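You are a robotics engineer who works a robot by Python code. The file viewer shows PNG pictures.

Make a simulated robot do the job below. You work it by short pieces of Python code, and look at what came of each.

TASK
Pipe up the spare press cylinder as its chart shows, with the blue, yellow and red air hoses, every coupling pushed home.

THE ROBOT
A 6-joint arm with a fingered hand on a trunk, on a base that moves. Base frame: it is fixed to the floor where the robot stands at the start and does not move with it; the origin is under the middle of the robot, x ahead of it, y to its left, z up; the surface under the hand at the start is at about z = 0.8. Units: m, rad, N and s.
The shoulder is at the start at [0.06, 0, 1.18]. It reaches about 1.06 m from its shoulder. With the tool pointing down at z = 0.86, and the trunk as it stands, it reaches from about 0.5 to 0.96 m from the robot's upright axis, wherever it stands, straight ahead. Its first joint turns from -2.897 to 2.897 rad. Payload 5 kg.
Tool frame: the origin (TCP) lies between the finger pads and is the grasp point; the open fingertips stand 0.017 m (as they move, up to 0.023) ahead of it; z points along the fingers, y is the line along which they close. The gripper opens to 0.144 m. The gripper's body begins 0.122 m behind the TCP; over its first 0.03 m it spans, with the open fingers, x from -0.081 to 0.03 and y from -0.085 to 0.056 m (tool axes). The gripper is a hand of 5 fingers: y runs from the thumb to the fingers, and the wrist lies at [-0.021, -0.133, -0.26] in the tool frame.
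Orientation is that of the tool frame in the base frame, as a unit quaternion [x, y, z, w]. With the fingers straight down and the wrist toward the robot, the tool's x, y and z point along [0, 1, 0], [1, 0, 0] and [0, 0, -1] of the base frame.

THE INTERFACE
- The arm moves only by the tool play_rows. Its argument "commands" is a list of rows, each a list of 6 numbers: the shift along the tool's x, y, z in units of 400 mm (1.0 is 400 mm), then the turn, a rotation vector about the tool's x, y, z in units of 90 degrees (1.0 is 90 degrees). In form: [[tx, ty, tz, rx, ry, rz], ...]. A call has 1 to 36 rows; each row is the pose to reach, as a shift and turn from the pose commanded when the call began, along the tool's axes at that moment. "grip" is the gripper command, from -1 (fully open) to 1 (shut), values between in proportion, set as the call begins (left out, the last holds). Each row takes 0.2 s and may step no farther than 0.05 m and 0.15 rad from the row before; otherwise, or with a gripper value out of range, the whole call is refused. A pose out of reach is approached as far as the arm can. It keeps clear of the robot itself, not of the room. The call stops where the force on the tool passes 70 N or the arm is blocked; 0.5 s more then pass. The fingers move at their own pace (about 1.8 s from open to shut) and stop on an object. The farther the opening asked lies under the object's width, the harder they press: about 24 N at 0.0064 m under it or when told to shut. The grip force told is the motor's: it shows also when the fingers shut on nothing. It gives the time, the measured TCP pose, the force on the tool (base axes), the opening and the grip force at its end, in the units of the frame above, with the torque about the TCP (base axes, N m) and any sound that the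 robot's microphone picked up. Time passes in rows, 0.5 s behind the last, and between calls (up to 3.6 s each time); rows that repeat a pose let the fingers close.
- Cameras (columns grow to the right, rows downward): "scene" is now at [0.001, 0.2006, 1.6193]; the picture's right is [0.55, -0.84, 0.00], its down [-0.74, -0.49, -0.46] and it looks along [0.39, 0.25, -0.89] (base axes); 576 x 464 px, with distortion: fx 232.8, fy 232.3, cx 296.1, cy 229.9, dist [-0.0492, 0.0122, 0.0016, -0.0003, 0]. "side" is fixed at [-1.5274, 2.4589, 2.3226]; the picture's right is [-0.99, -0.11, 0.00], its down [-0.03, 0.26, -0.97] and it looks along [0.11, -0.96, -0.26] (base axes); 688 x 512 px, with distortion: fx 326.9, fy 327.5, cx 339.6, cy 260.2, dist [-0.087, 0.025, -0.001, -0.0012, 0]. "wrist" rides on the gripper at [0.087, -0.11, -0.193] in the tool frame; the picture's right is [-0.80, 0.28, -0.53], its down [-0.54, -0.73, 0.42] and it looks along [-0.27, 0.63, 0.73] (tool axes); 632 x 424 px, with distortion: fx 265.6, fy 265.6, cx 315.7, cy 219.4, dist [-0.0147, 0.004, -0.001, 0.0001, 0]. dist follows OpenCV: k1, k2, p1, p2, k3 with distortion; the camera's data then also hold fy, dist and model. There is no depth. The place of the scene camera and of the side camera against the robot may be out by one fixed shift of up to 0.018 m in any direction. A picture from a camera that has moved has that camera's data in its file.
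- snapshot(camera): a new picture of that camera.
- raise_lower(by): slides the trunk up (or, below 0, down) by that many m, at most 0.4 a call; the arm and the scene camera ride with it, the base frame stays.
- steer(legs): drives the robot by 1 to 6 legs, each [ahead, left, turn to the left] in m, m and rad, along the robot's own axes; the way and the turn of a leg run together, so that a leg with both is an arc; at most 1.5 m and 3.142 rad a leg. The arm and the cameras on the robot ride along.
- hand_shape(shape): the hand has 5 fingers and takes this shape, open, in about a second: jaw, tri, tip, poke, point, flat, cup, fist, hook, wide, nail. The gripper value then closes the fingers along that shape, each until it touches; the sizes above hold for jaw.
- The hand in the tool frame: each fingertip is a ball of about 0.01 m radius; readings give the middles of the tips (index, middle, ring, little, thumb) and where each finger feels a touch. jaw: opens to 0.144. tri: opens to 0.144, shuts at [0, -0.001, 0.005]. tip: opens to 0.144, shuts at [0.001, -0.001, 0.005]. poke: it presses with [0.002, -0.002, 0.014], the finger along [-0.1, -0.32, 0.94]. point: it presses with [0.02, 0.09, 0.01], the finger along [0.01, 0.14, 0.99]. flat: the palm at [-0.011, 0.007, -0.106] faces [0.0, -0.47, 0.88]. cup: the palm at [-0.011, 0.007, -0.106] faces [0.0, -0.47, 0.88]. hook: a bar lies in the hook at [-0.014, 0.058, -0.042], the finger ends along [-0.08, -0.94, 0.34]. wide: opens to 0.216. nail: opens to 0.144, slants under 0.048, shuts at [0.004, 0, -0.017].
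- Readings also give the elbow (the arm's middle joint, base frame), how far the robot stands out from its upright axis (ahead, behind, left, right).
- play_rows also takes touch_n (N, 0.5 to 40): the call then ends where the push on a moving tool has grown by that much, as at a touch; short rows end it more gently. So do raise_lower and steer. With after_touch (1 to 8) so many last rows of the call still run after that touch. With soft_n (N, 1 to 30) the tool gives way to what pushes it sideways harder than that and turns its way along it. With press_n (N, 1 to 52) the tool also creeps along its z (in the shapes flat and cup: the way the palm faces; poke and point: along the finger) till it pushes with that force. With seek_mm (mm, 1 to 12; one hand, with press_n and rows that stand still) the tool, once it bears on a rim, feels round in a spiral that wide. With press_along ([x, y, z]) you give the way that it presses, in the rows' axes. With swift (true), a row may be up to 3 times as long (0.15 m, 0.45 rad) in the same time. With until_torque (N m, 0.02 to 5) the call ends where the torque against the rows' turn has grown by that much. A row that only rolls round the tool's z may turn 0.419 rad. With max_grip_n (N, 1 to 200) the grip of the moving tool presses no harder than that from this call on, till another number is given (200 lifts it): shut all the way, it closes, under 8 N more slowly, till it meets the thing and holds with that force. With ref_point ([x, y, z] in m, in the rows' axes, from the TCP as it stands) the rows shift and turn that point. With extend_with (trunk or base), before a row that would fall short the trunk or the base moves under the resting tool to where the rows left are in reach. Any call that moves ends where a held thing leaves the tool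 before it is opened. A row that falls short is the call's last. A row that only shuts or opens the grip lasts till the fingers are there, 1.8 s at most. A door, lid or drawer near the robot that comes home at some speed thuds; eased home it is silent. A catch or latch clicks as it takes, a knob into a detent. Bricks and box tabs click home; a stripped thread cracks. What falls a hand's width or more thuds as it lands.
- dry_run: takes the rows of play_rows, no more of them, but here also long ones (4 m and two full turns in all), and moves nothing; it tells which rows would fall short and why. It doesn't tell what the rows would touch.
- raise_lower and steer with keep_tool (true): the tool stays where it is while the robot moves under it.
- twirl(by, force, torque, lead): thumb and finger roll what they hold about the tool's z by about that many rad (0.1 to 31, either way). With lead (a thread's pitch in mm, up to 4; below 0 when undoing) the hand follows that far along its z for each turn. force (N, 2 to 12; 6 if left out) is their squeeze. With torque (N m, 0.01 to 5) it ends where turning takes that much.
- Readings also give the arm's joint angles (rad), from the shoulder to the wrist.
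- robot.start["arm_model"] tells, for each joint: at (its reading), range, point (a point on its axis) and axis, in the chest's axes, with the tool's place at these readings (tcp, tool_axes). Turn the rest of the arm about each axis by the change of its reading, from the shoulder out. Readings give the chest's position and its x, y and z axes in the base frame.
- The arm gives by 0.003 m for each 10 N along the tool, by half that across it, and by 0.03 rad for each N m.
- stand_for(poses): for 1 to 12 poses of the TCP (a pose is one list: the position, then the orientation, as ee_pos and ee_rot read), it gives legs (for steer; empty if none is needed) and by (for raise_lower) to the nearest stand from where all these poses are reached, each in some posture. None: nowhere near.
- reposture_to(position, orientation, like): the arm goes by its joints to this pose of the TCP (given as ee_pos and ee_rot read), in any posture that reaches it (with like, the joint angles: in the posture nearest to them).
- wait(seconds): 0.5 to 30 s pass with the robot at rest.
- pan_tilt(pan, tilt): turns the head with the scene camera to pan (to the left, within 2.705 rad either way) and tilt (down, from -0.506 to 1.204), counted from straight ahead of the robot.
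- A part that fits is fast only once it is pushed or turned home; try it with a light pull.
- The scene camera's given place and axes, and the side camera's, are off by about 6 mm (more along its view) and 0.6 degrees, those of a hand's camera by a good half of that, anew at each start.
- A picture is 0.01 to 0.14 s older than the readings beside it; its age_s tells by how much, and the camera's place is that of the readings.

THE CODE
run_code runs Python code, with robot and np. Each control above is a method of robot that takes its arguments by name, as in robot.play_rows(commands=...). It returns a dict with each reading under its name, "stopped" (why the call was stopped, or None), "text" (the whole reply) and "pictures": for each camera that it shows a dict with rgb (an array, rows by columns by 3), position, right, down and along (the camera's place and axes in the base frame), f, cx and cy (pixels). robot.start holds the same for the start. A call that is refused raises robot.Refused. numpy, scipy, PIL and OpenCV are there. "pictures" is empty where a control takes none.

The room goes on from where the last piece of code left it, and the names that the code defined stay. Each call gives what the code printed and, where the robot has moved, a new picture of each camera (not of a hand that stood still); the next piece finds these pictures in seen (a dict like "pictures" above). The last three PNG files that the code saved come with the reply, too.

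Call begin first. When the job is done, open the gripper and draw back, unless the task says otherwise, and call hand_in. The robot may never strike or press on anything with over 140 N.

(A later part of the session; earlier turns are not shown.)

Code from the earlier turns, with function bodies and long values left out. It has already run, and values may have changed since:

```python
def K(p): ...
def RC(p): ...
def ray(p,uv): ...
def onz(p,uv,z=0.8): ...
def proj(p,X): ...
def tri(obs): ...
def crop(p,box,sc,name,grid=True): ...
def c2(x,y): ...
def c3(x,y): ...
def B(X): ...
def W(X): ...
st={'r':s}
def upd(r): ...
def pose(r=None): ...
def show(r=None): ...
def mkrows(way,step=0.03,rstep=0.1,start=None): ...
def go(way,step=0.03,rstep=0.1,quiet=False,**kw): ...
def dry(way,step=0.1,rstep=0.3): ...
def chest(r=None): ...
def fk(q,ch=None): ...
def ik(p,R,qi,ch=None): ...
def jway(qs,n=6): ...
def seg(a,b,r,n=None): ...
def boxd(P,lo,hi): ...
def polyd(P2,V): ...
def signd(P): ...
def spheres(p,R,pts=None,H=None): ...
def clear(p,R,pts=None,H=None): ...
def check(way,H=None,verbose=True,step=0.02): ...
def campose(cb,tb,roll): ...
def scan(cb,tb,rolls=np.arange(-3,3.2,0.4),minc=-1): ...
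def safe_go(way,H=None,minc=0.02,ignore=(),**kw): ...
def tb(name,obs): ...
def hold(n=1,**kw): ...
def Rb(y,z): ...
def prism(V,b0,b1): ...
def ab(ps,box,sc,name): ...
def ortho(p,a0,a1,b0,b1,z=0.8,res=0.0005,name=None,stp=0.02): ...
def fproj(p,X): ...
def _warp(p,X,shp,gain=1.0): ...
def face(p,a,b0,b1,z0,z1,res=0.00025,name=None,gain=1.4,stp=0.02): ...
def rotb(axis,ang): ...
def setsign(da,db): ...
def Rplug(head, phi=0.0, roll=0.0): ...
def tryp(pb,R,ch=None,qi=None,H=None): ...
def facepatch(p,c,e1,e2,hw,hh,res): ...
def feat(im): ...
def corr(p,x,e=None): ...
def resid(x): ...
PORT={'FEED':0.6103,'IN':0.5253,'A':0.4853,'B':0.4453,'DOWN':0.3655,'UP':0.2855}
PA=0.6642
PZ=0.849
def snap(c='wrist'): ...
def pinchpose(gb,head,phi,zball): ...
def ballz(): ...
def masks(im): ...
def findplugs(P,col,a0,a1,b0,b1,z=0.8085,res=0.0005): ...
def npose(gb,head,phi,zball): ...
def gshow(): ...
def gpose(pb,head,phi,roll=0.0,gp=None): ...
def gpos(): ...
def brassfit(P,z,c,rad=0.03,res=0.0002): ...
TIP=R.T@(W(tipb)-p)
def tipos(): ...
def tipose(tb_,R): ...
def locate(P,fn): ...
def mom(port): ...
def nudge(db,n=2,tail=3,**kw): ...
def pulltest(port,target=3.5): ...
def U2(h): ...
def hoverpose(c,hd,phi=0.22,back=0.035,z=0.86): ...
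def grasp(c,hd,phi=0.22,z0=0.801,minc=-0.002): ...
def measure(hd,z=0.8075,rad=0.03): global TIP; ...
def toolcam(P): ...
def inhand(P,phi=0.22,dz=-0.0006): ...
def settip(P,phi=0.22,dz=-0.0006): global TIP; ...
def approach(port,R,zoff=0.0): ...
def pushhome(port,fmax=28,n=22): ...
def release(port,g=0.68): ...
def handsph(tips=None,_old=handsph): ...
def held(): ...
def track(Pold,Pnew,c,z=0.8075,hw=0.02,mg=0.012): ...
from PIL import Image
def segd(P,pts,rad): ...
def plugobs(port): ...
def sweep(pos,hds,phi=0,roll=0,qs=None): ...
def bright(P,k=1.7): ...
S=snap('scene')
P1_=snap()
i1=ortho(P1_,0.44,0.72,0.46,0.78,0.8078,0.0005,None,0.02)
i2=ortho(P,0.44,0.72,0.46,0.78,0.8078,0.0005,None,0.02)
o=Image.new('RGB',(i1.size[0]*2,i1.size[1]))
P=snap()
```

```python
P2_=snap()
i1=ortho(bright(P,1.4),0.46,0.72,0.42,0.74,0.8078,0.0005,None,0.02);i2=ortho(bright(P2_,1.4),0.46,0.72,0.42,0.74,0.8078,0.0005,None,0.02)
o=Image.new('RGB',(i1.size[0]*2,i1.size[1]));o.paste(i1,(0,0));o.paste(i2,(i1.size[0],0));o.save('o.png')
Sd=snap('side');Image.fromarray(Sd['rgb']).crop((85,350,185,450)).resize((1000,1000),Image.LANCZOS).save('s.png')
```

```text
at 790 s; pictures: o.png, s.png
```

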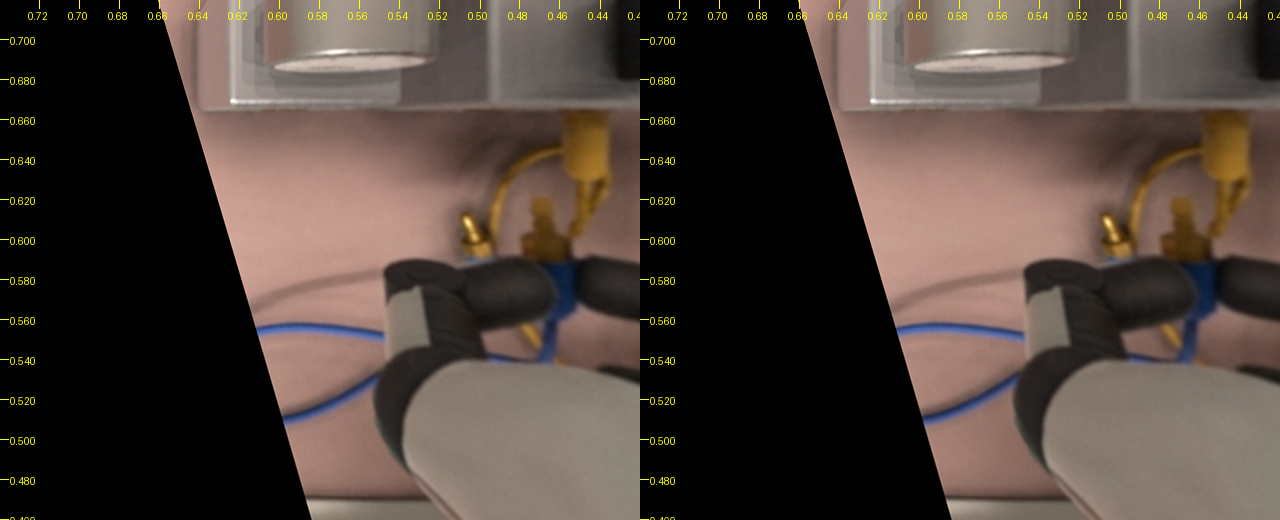

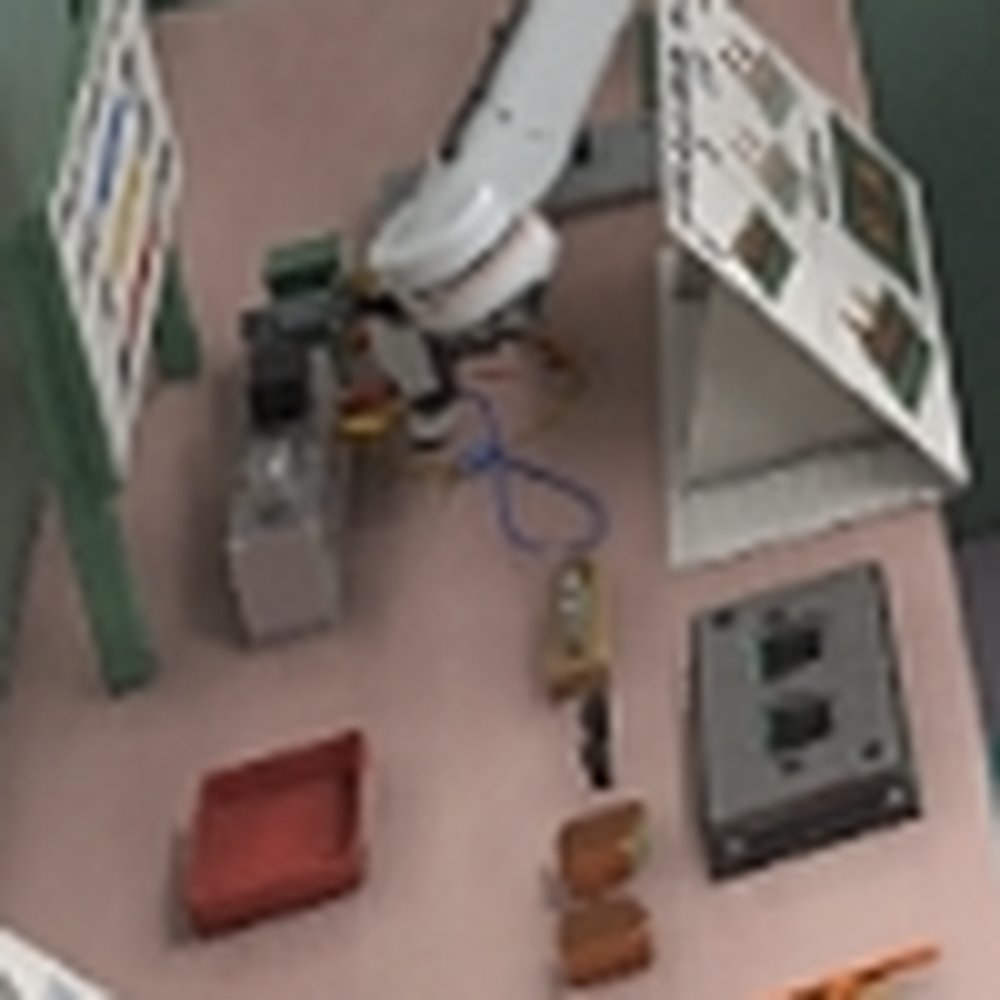

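```python
r=safe_go([gpose([0.60,0.55,0.96],0,0.16),gpose([0.615,0.61,1.10],0,0.16),gpose([0.645,0.66,1.20],0,0.16),gpose([0.66,0.68,1.225],0,0.16)],step=0.012,minc=0.015);gshow()
upd(robot.wait(seconds=3))
r=safe_go([gpose([0.665,0.685,1.19],0,0.16)],step=0.005,minc=0.015)
P1_=snap()
r=safe_go([gpose([0.655,0.68,1.18],0,0.16),gpose([0.60,0.645,1.158],0,0.16),gpose([0.535,0.59,1.115],0,0.16)],step=0.006,minc=0.015);gshow()
P=snap();Image.fromarray(P['rgb']).resize((1264,848),Image.LANCZOS).save('w.png')
i1=ortho(P1_,0.44,0.72,0.46,0.78,0.8078,0.0005,None,0.02);i2=ortho(P,0.44,0.72,0.46,0.78,0.8078,0.0005,None,0.02)
o=Image.new('RGB',(i1.size[0]*2,i1.size[1]));o.paste(i1,(0,0));o.paste(i2,(i1.size[0],0));o.save('o.png')
Sd=snap('side');Image.fromarray(Sd['rgb']).crop((85,350,185,450)).resize((1000,1000),Image.LANCZOS).save('s.png')
```

```text
min clear {'sign': 0.067, 'chart': 0.069, 'legL': 0.13, 'bench': 0.092, 'wall': 0.115, 'ribL': 0.078, 'foot': 0.137, 'units': 0.052, 'knob': 0.058, 'gauge': 0.059, 'wood': 0.103, 'pB': 0.079, 'pDOWN': 0.128, 'pA': 0.058} ikerr 0.0 q end [-0.66  0.77  0.    0.74 -1.55  2.42  1.24]
stop: None | t 796.7 | bench pos [0.6556 0.6796 1.2113] | F [-0.6  0.1 -1. ] T [0.01 0.   0.02] | gap 0.0078 12.1
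   axes(bench) x [0.988 0.008 0.153] y [ 0.007 -1.     0.004] z [ 0.153 -0.003 -0.988] q [-0.658, 0.766, 0.0, 0.752, -1.545, 2.417, 1.236]
  gap 0.0078 touch [[0.0033, 0.0063, -0.0138], None, None, None, [0.0043, -0.0069, -0.0147]] heard None
min clear {'chart': 0.083, 'wall': 0.11} ikerr 0.0 q end [-0.66  0.79  0.    0.8  -1.46  2.31  1.37]
stop: None | t 801.6 | bench pos [0.6656 0.6849 1.174 ] | F [ 0.6 -0.4  0.2] T [ 0.01  0.03 -0.01] | gap 0.0078 12.1
   axes(bench) x [0.987 0.    0.161] y [-0.    -1.     0.002] z [ 0.161 -0.002 -0.987] q [-0.656, 0.789, 0.0, 0.805, -1.45, 2.3, 1.374]
min clear {'sign': 0.083, 'chart': 0.09, 'wall': 0.12, 'ribL': 0.108} ikerr 0.0 q end [-0.67  0.31  0.    1.73 -1.13  1.77  1.93]
stop: None | t 808.6 | bench pos [0.5334 0.5888 1.1001] | F [-0.3 -0.5  0.1] T [-0.03 -0.01  0.  ] | gap 0.0072 11.6
   axes(bench) x [ 0.986 -0.     0.165] y [-0.    -1.    -0.001] z [ 0.165  0.001 -0.986] q [-0.668, 0.302, 0.0, 1.733, -1.131, 1.758, 1.93]
  gap 0.0072 touch [[0.004, 0.0057, -0.0144], None, None, None, [0.0032, -0.0066, -0.0152]] heard None
at 810 s; pictures: scene, wrist, side, w.png, o.png, s.png
```

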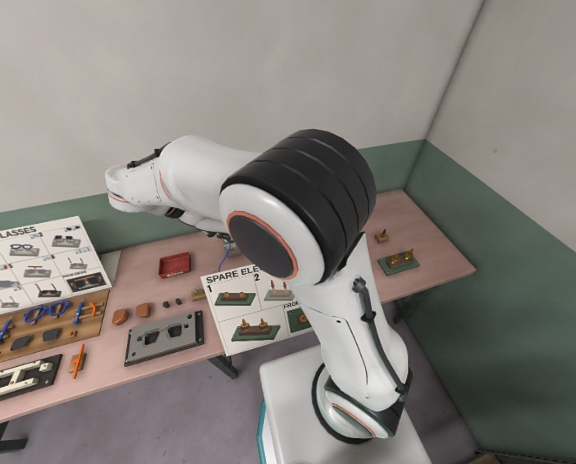

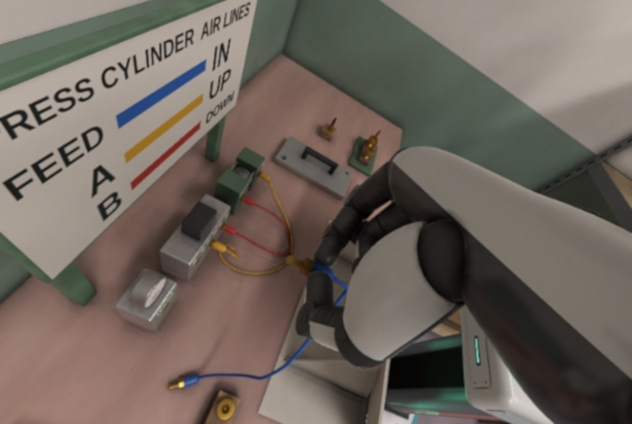

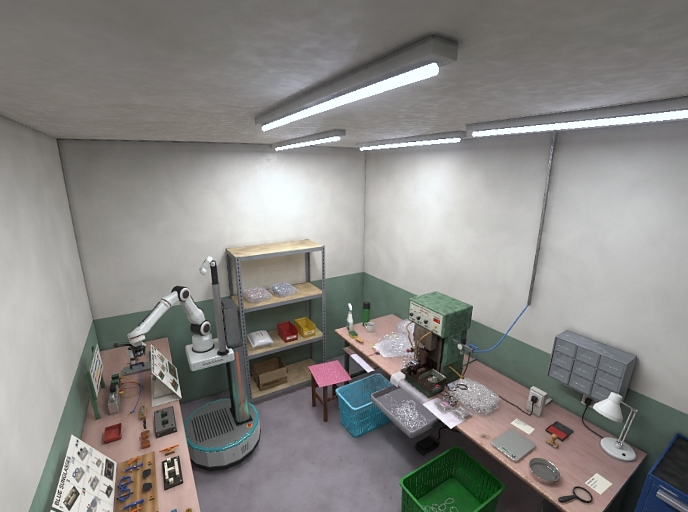

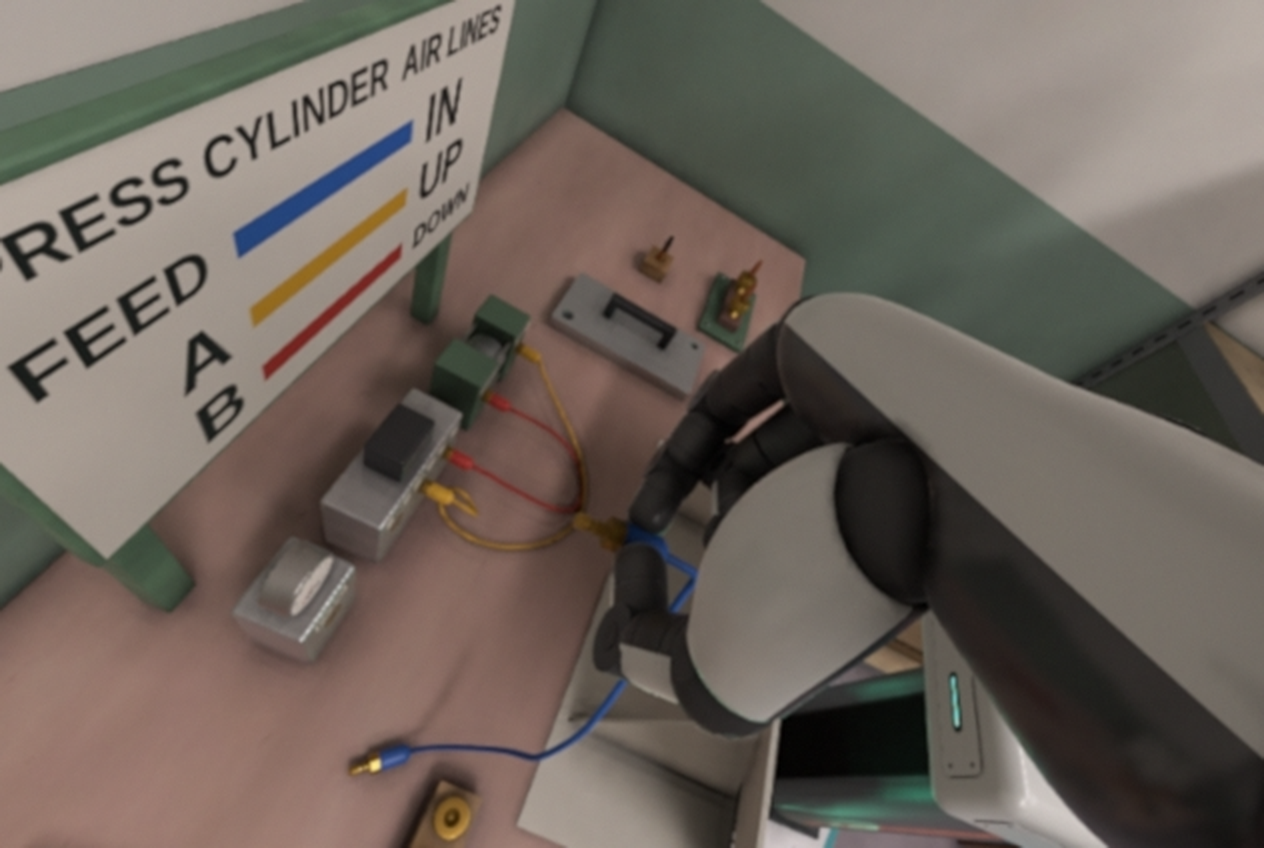

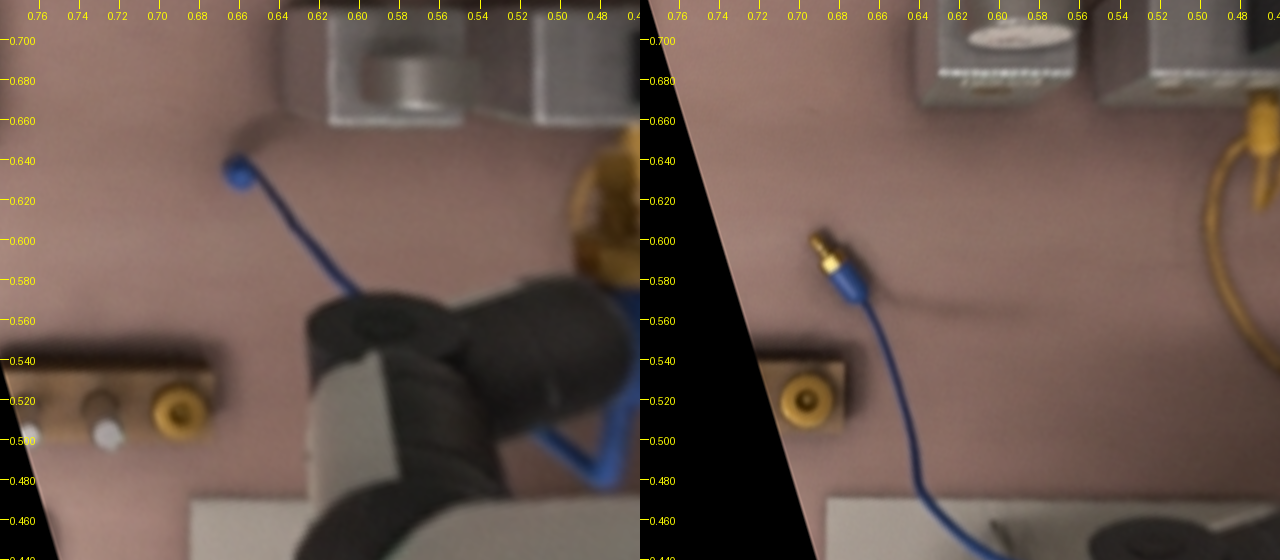

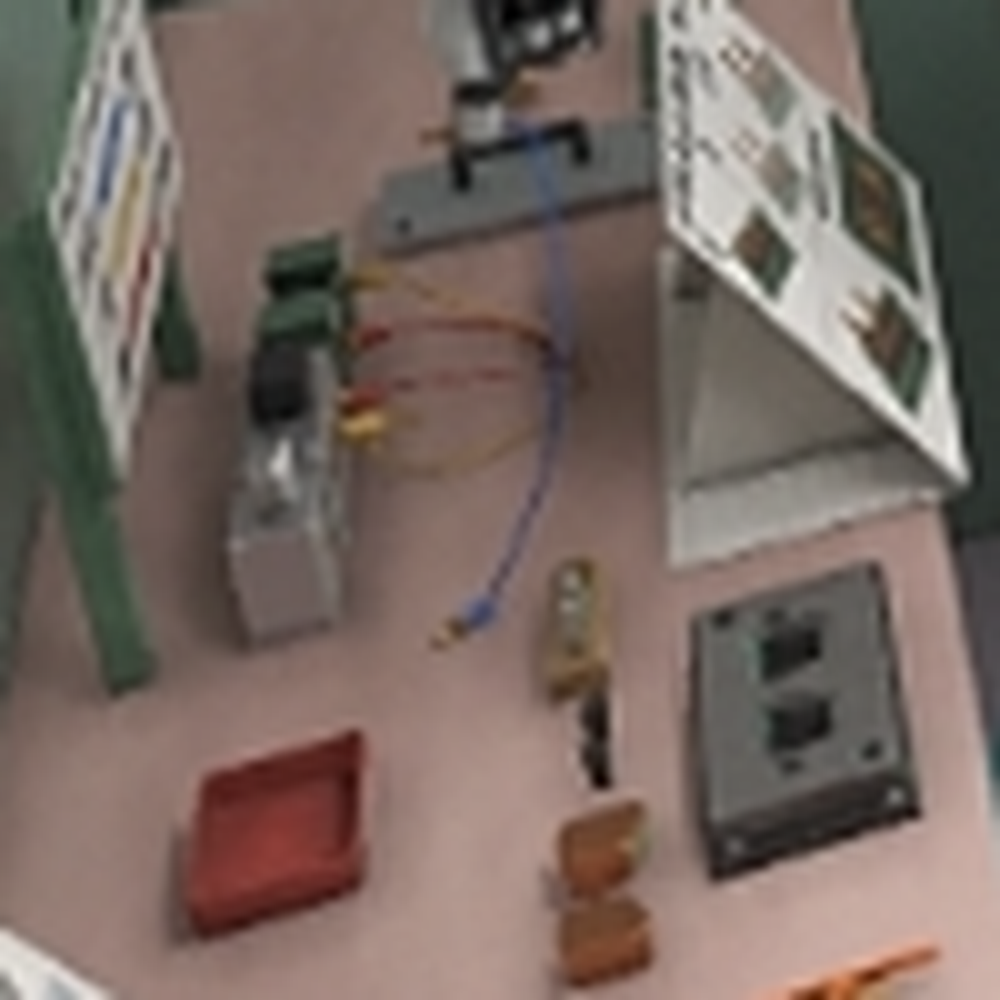

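```python
def sidecrop(n=500):
    Sd=snap('side');return Image.fromarray(Sd['rgb']).crop((95,365,165,435)).resize((n,n),Image.LANCZOS)
ims=[]
for wp in ([0.555,0.535,1.06],[0.58,0.505,0.99]):
    r=safe_go([gpose(wp,0,0.16)],step=0.007,minc=0.015);ims.append(sidecrop(600))
gshow()
P=snap();Image.fromarray(P['rgb']).resize((1264,848),Image.LANCZOS).save('w.png')
o=Image.new('RGB',(1200,600));o.paste(ims[0],(0,0));o.paste(ims[1],(600,0));o.save('s.png')
```

```text
min clear {'sign': 0.056, 'chart': 0.141, 'ribL': 0.097} ikerr 0.0 q end [-0.56  0.33  0.    1.84 -1.1   1.55  2.02]
stop: None | t 814.5 | bench pos [0.5534 0.536  1.0457] | F [-0.3 -0.4 -0.6] T [-0.01 -0.02  0.02] | gap 0.0071 12.0
   axes(bench) x [ 0.987 -0.     0.162] y [-0. -1.  0.] z [ 0.162 -0.    -0.987] q [-0.562, 0.33, 0.0, 1.84, -1.094, 1.546, 2.019]
min clear {'sign': 0.051, 'chart': 0.093, 'ribR': 0.134, 'ribL': 0.094, 'units': 0.126, 'knob': 0.109, 'gauge': 0.109, 'pB': 0.143, 'pA': 0.137} ikerr 0.0 q end [-0.49  0.46  0.    1.86 -1.09  1.36  2.14]
stop: None | t 817.4 | bench pos [0.5755 0.5037 0.976 ] | F [0.3 0.6 0.1] T [ 0.01  0.03 -0.01] | gap 0.0068 12.2
   axes(bench) x [ 0.989 -0.001  0.148] y [-0.001 -1.    -0.002] z [ 0.148  0.002 -0.989] q [-0.483, 0.452, 0.0, 1.861, -1.08, 1.363, 2.122]
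  gap 0.0068 touch [[0.0035, 0.0064, -0.0141], None, None, None, [0.0036, -0.0056, -0.0143]] heard None
at 817 s; pictures: scene, wrist, side, w.png, s.png
```

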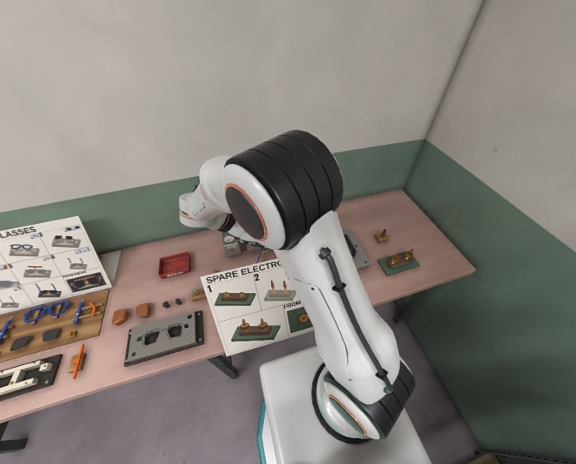

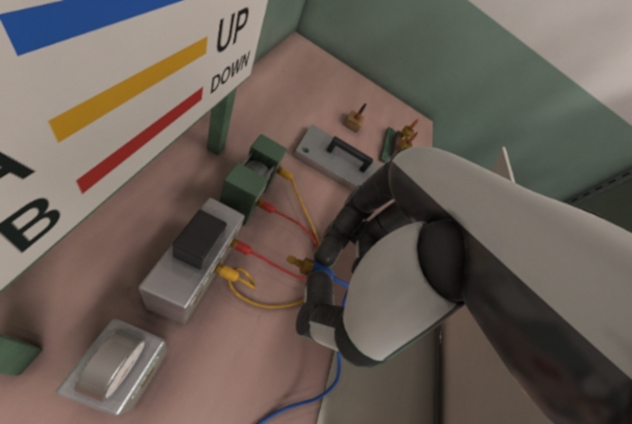

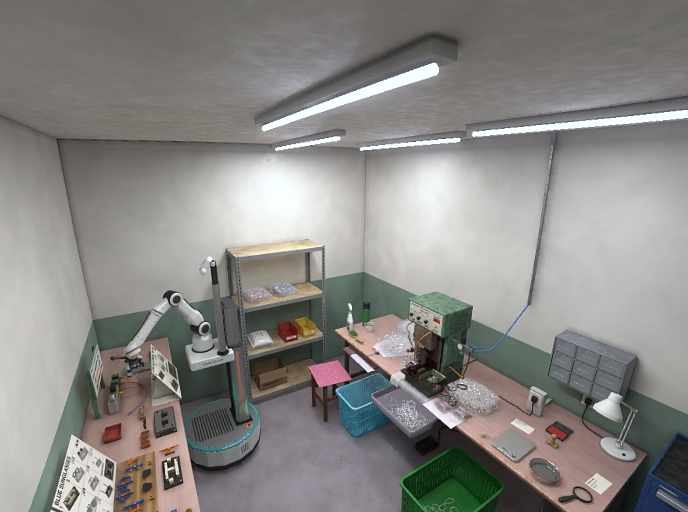

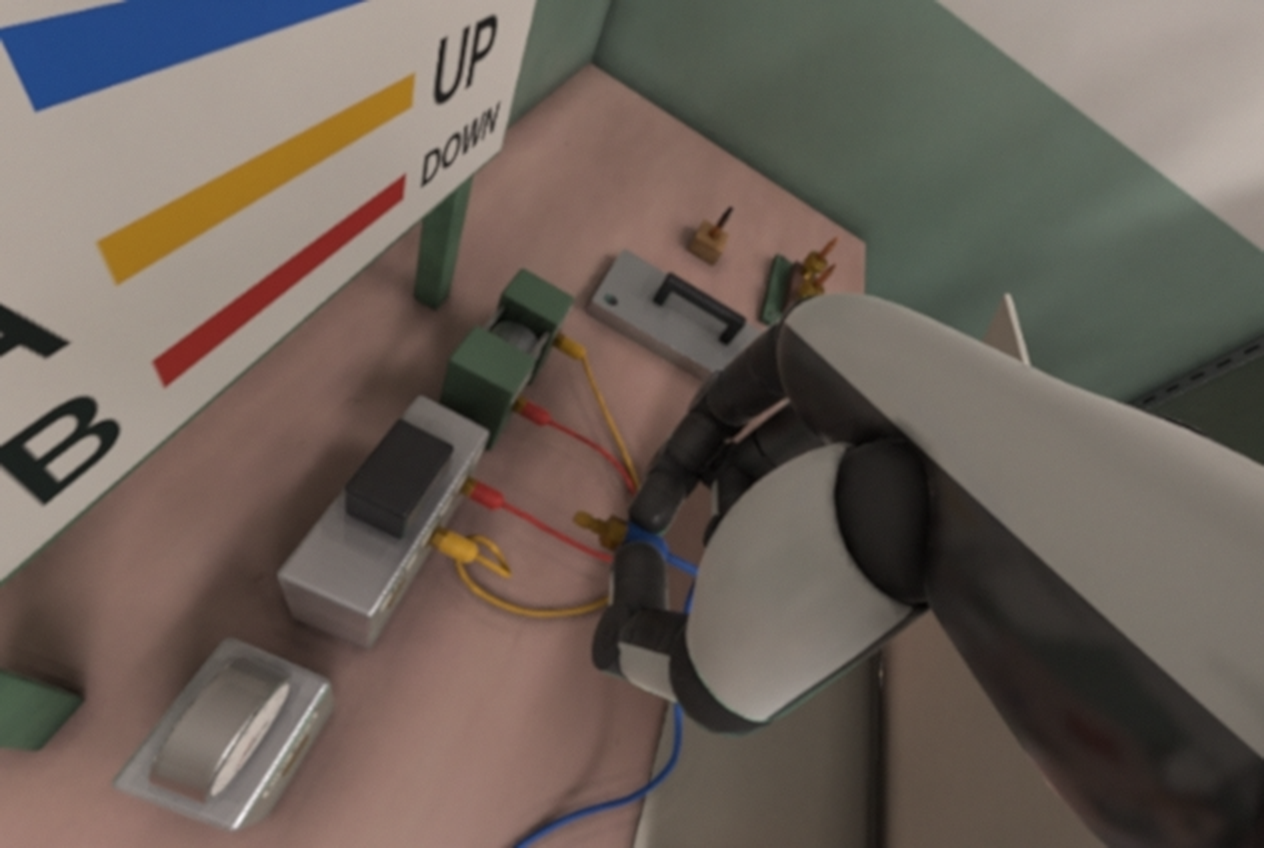

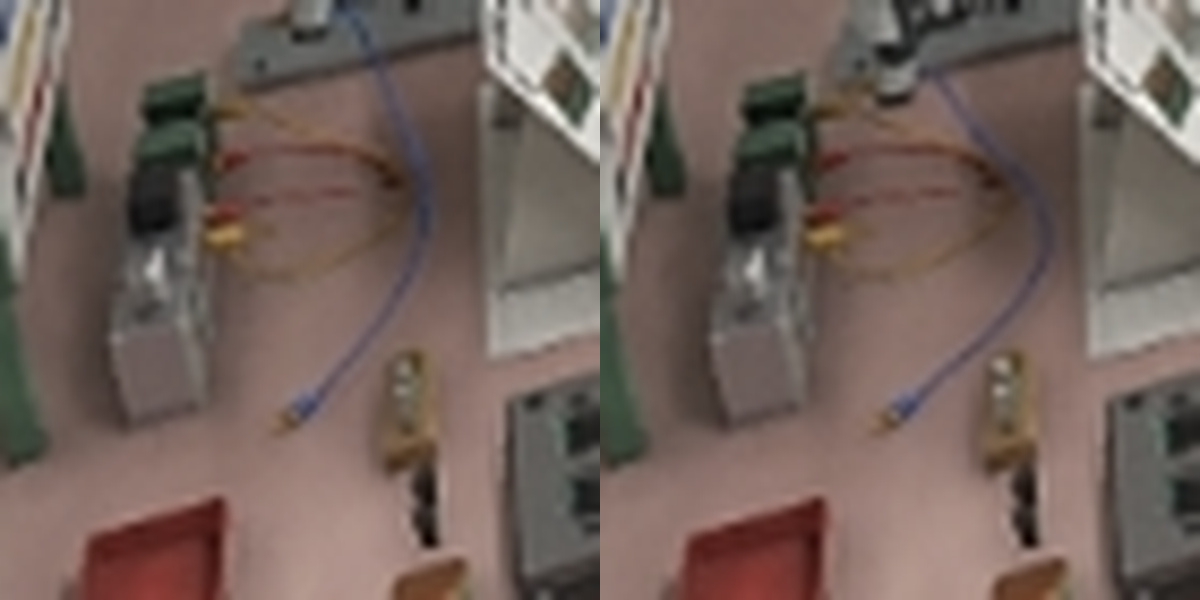

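```python
ims=[]
for wp,ro in (([0.60,0.505,0.93],-0.1),([0.608,0.522,0.88],-0.22)):
    r=safe_go([gpose(wp,0,0.16,ro)],step=0.006,rstep=0.03,minc=0.01);ims.append(sidecrop(600))
gshow()
P=snap();Image.fromarray(P['rgb']).resize((1264,848),Image.LANCZOS).save('w.png')
o=Image.new('RGB',(1200,600));o.paste(ims[0],(0,0));o.paste(ims[1],(600,0));o.save('s.png')
Image.fromarray(inhand(P,0.16)[1]).save('o.png')
for ph in (0.16,0.2):
    p_,R_=gpose([PA+0.014-0.0285,PORT['IN'],PZ],-0.07,ph,-0.25);q_,e_=ik(p_,R_,np.array(st['r']['joint angles']));c_=clear(p_,R_,fk(q_)[2]);print(ph,q_.round(2),{k:round(v,3) for k,v in c_.items() if v<0.05})
```

```text
min clear {'sign': 0.054, 'chart': 0.073, 'bench': 0.121, 'ribR': 0.136, 'ribL': 0.082, 'units': 0.069, 'knob': 0.064, 'gauge': 0.073, 'wood': 0.141, 'pB': 0.085, 'pDOWN': 0.125, 'pA': 0.075} ikerr 0.0 q end [-0.51  0.65  0.    1.76 -1.18  1.38  2.23]
stop: None | t 819.9 | bench pos [0.6014 0.5019 0.9147] | F [0.6 0.7 0.3] T [-0.02  0.01  0.02] | gap 0.0068 11.8
   axes(bench) x [0.987 0.011 0.162] y [-0.006 -0.995  0.099] z [ 0.162 -0.099 -0.982] q [-0.503, 0.654, 0.0, 1.759, -1.183, 1.374, 2.236]
min clear {'sign': 0.055, 'chart': 0.065, 'legL': 0.104, 'bench': 0.066, 'ribL': 0.076, 'foot': 0.119, 'units': 0.045, 'knob': 0.052, 'gauge': 0.056, 'wood': 0.099, 'pB': 0.057, 'pDOWN': 0.108, 'pA': 0.034} ikerr 0.0 q end [-0.57  0.85  0.    1.62 -1.27  1.49  2.27]
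stop: None | t 822.2 | bench pos [0.6051 0.5176 0.8667] | F [ 0.3  0.8 -0.7] T [ 0.02 -0.04  0.  ] | gap 0.0067 12.1
   axes(bench) x [0.987 0.042 0.157] y [ 0.007 -0.976  0.22 ] z [ 0.163 -0.216 -0.963] q [-0.564, 0.841, 0.0, 1.635, -1.276, 1.478, 2.278]
  gap 0.0067 touch [[0.0035, 0.0055, -0.0147], None, None, None, [0.0033, -0.0062, -0.015]] heard None
 tip ahead 0.045 side -0.001 width 0.0173 TIP [ 0.0483  0.     -0.0062]
0.16 [-0.54  1.04  0.    1.36 -1.3   1.61  2.19] {'chart': 0.016, 'legL': 0.043, 'bench': 0.034, 'units': -0.001, 'knob': 0.014, 'gauge': 0.01, 'pB': 0.029, 'pA': 0.004}
0.2 [-0.55  1.03  0.    1.39 -1.31  1.58  2.25] {'chart': 0.023, 'bench': 0.034, 'units': 0.0, 'knob': 0.015, 'gauge': 0.012, 'pB': 0.029, 'pA': 0.004}
at 822 s; pictures: scene, wrist, side, w.png, s.png, o.png
```

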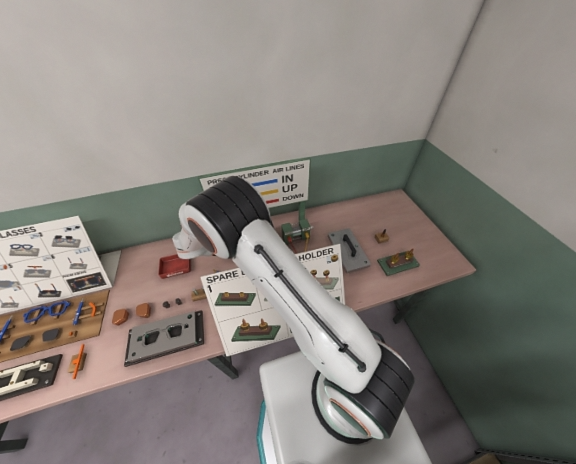

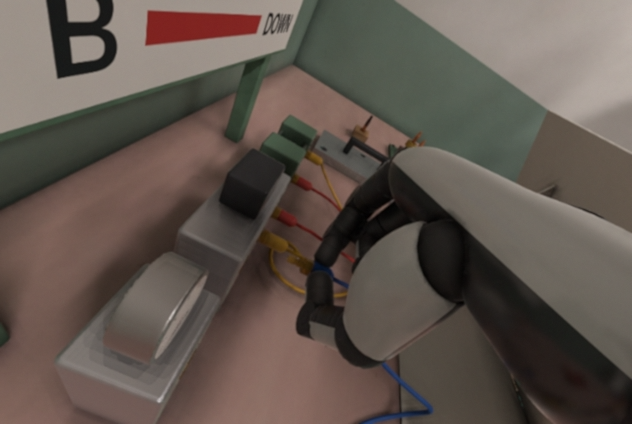

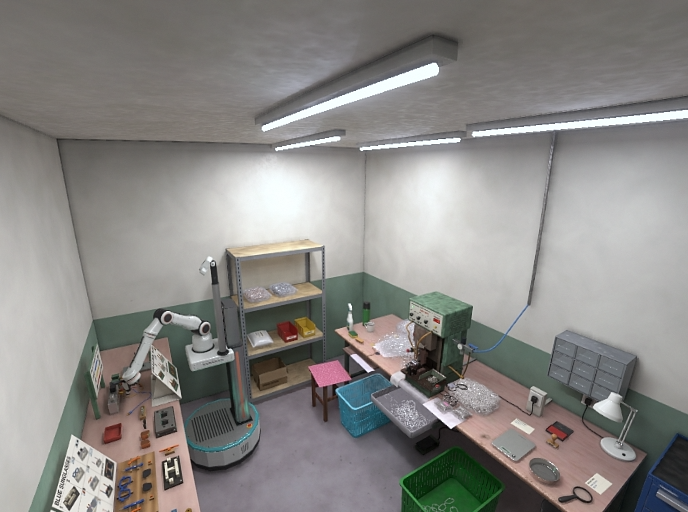

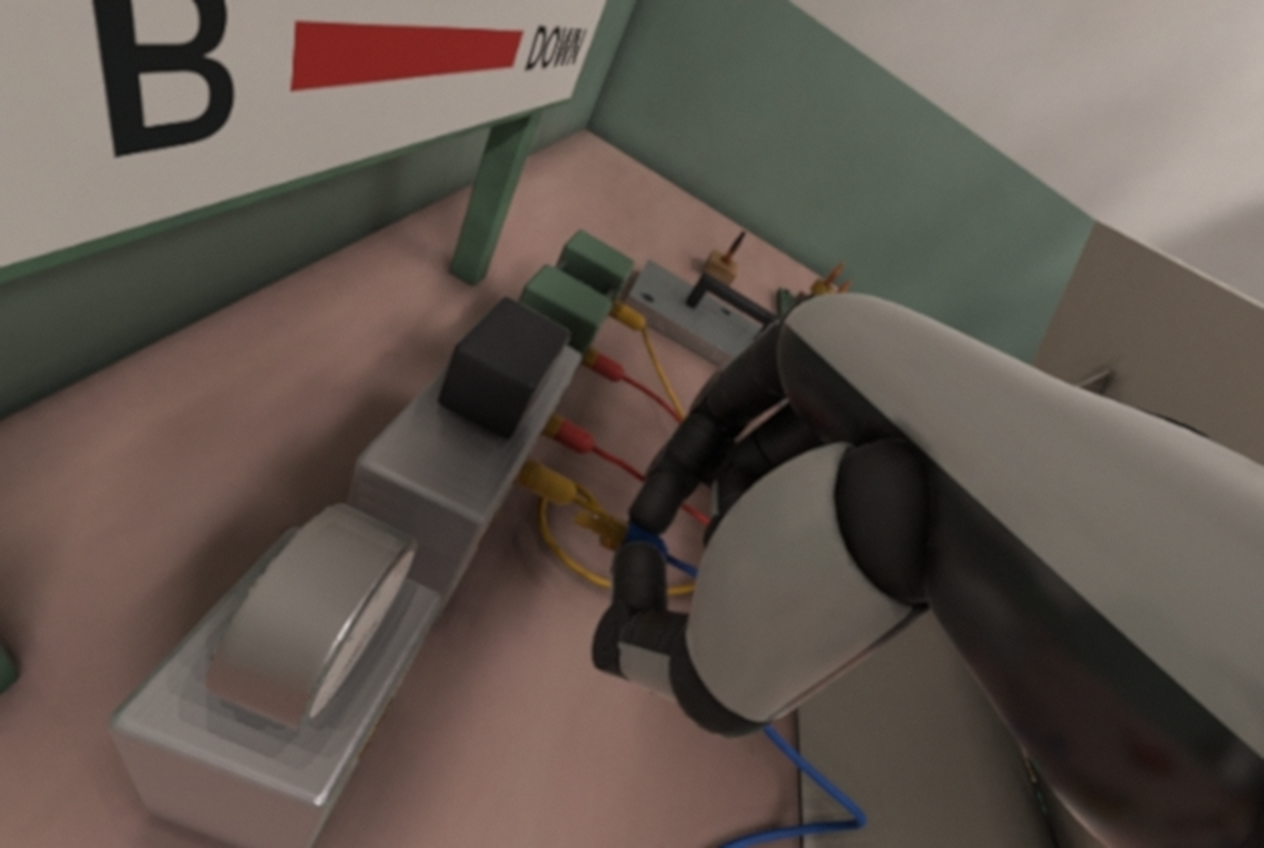

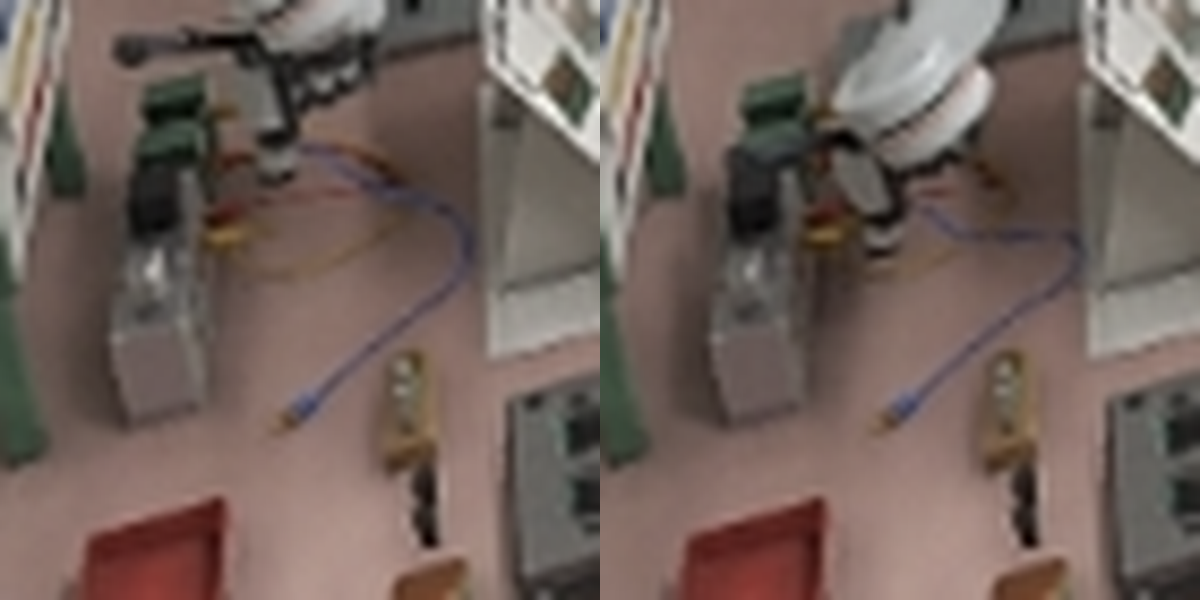

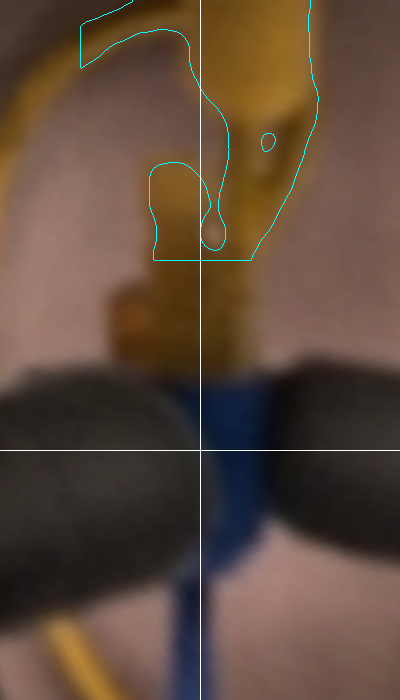

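```python
r=safe_go([gpose([0.615,0.555,0.855],-0.02,0.19,-0.25)],step=0.005,rstep=0.03,minc=0.005)
P=snap();Image.fromarray(settip(P,0.16)).save('o.png');print(TIP,tipos())
Image.fromarray(P['rgb']).resize((1264,848),Image.LANCZOS).save('w.png')
```

```text
min clear {'sign': 0.044, 'chart': 0.068, 'legL': 0.095, 'bench': 0.04, 'ribL': 0.075, 'foot': 0.102, 'units': 0.037, 'knob': 0.047, 'gauge': 0.049, 'wood': 0.07, 'pB': 0.056, 'pDOWN': 0.114, 'pA': 0.034} ikerr 0.0 q end [-0.62  0.97  0.    1.49 -1.29  1.57  2.29]
stop: None | t 824.2 | bench pos [0.6135 0.55   0.842 ] | F [-0.1  0.5 -0.3] T [-0.01 -0.   -0.01] | gap 0.0069 11.8
   axes(bench) x [0.983 0.022 0.182] y [-0.023 -0.97   0.244] z [ 0.182 -0.244 -0.953] q [-0.614, 0.958, 0.0, 1.501, -1.285, 1.555, 2.29]
 tip ahead 0.0291 side 0.0032 width 0.0068 TIP [ 0.0326 -0.0042 -0.0088]
[ 0.0326 -0.0025 -0.0088] [0.644  0.5553 0.8557]
at 824 s; pictures: scene, wrist, side, o.png, w.png
```

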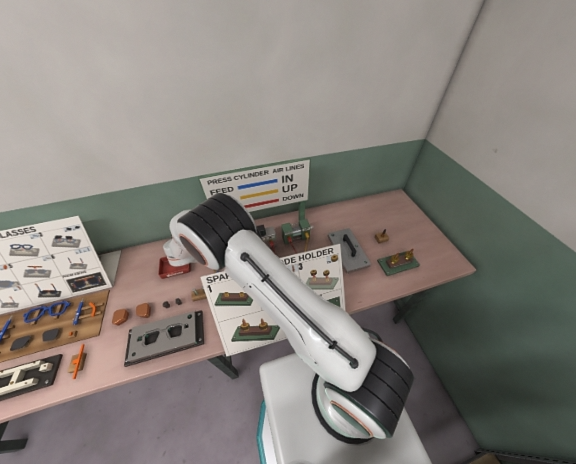

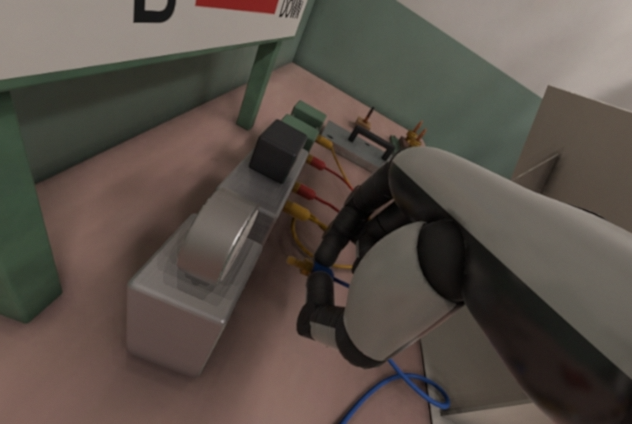

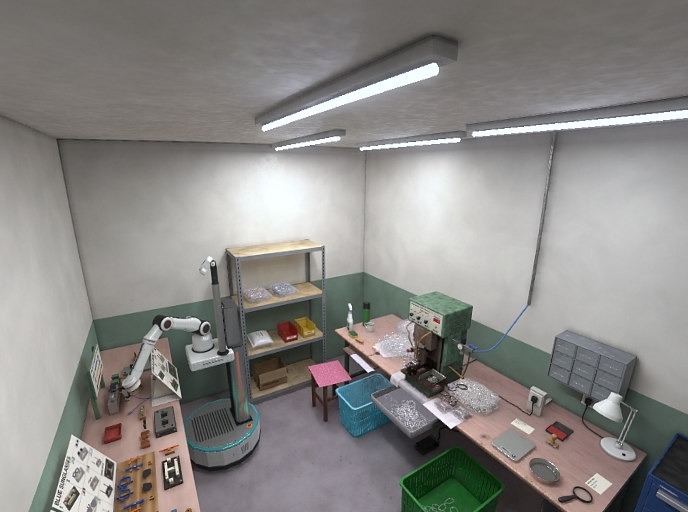

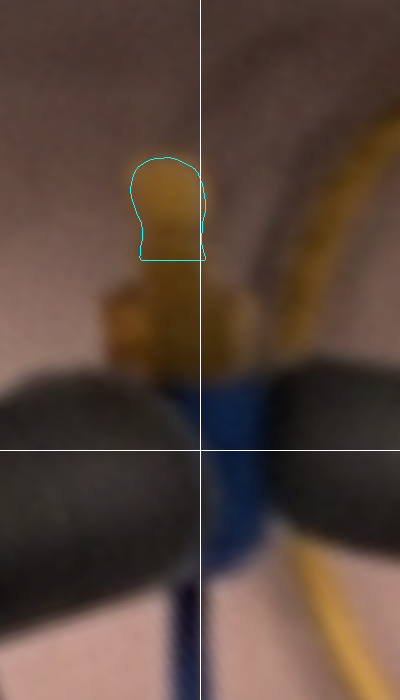

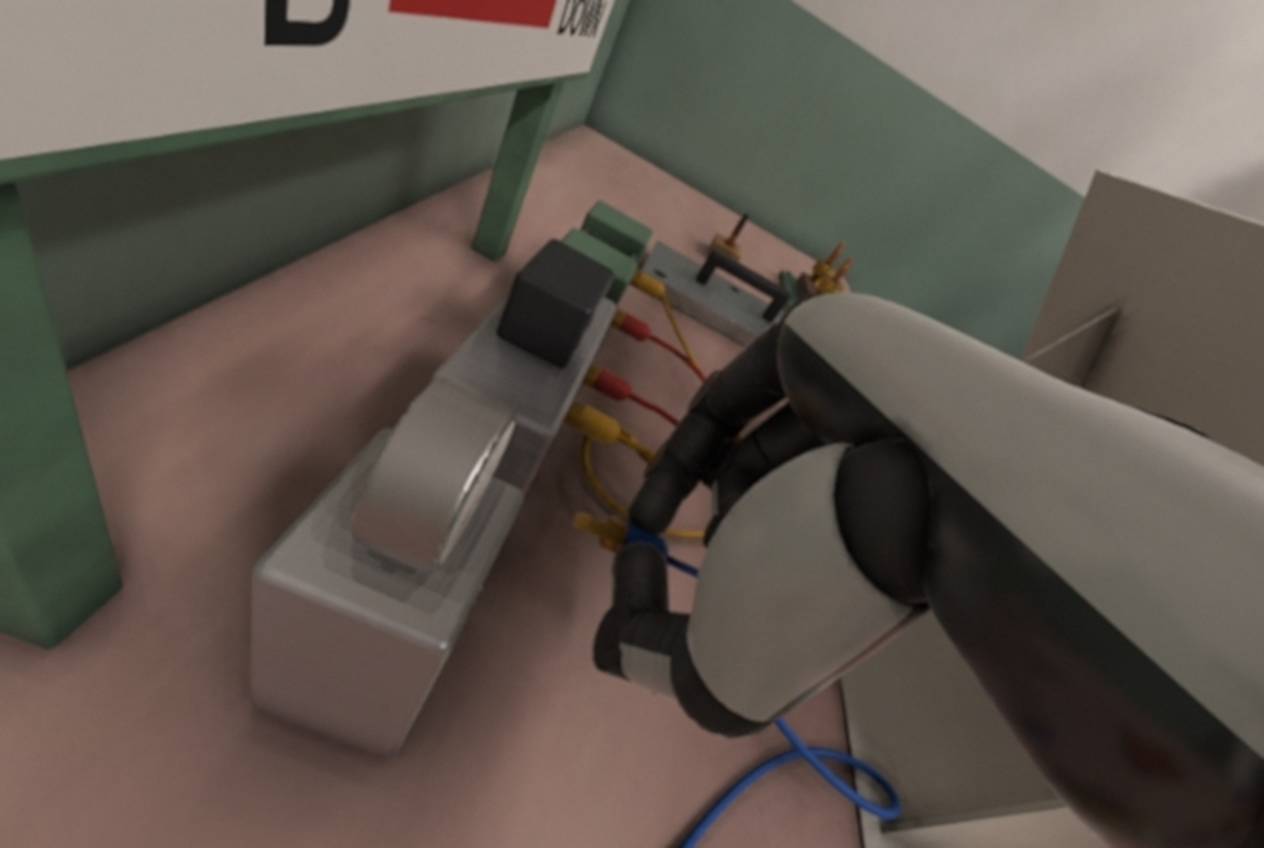

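```python
RI=Rplug(-0.025,0.19,-0.25)
r=safe_go([tipose([PA-0.014,PORT['IN'],PZ],RI)],step=0.005,rstep=0.04,minc=0.004)
if r:
    d=approach('IN',RI);print('depth',d)
P=snap()
ortho(bright(P,2),0.615,0.675,0.475,0.555,0.849,0.00008,'o.png',0.005)
```

```text
min clear {'sign': 0.044, 'chart': 0.056, 'legL': 0.078, 'bench': 0.034, 'ribL': 0.08, 'foot': 0.103, 'units': 0.031, 'knob': 0.04, 'gauge': 0.042, 'wood': 0.081, 'pB': 0.032, 'pDOWN': 0.096, 'pA': 0.01} ikerr 0.0 q end [-0.57  0.96  0.    1.53 -1.31  1.51  2.32]
stop: None | t 826.1 | bench pos [0.6187 0.521  0.8359] | F [-0.6  0.7  0. ] T [0.   0.04 0.01] | gap 0.0069 11.7
   axes(bench) x [0.982 0.028 0.185] y [-0.02  -0.967  0.253] z [ 0.186 -0.252 -0.95 ] q [-0.571, 0.956, 0.0, 1.538, -1.311, 1.51, 2.318]
  at [0.6596 0.5238 0.8488]
  tip [0.6693 0.5253 0.848 ] F [-0.1 -0.9  1. ] M [0.027 0.008 0.017] gap 0.0063 heard None stopped in row 17: the force on the tool changed by as much as was asked; the commanded pose now lies on the row's line, as far along as the tool got [ 0.0052  0.0129 -0.0164  0.0026 -0.0153 -0.0177]
  gap 0.0063 touch [[0.0034, 0.0042, -0.0127], None, None, None, [0.0036, -0.0067, -0.0151]] heard None
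depth 0.005128560532600357
at 832 s; pictures: scene, wrist, side, o.png
```

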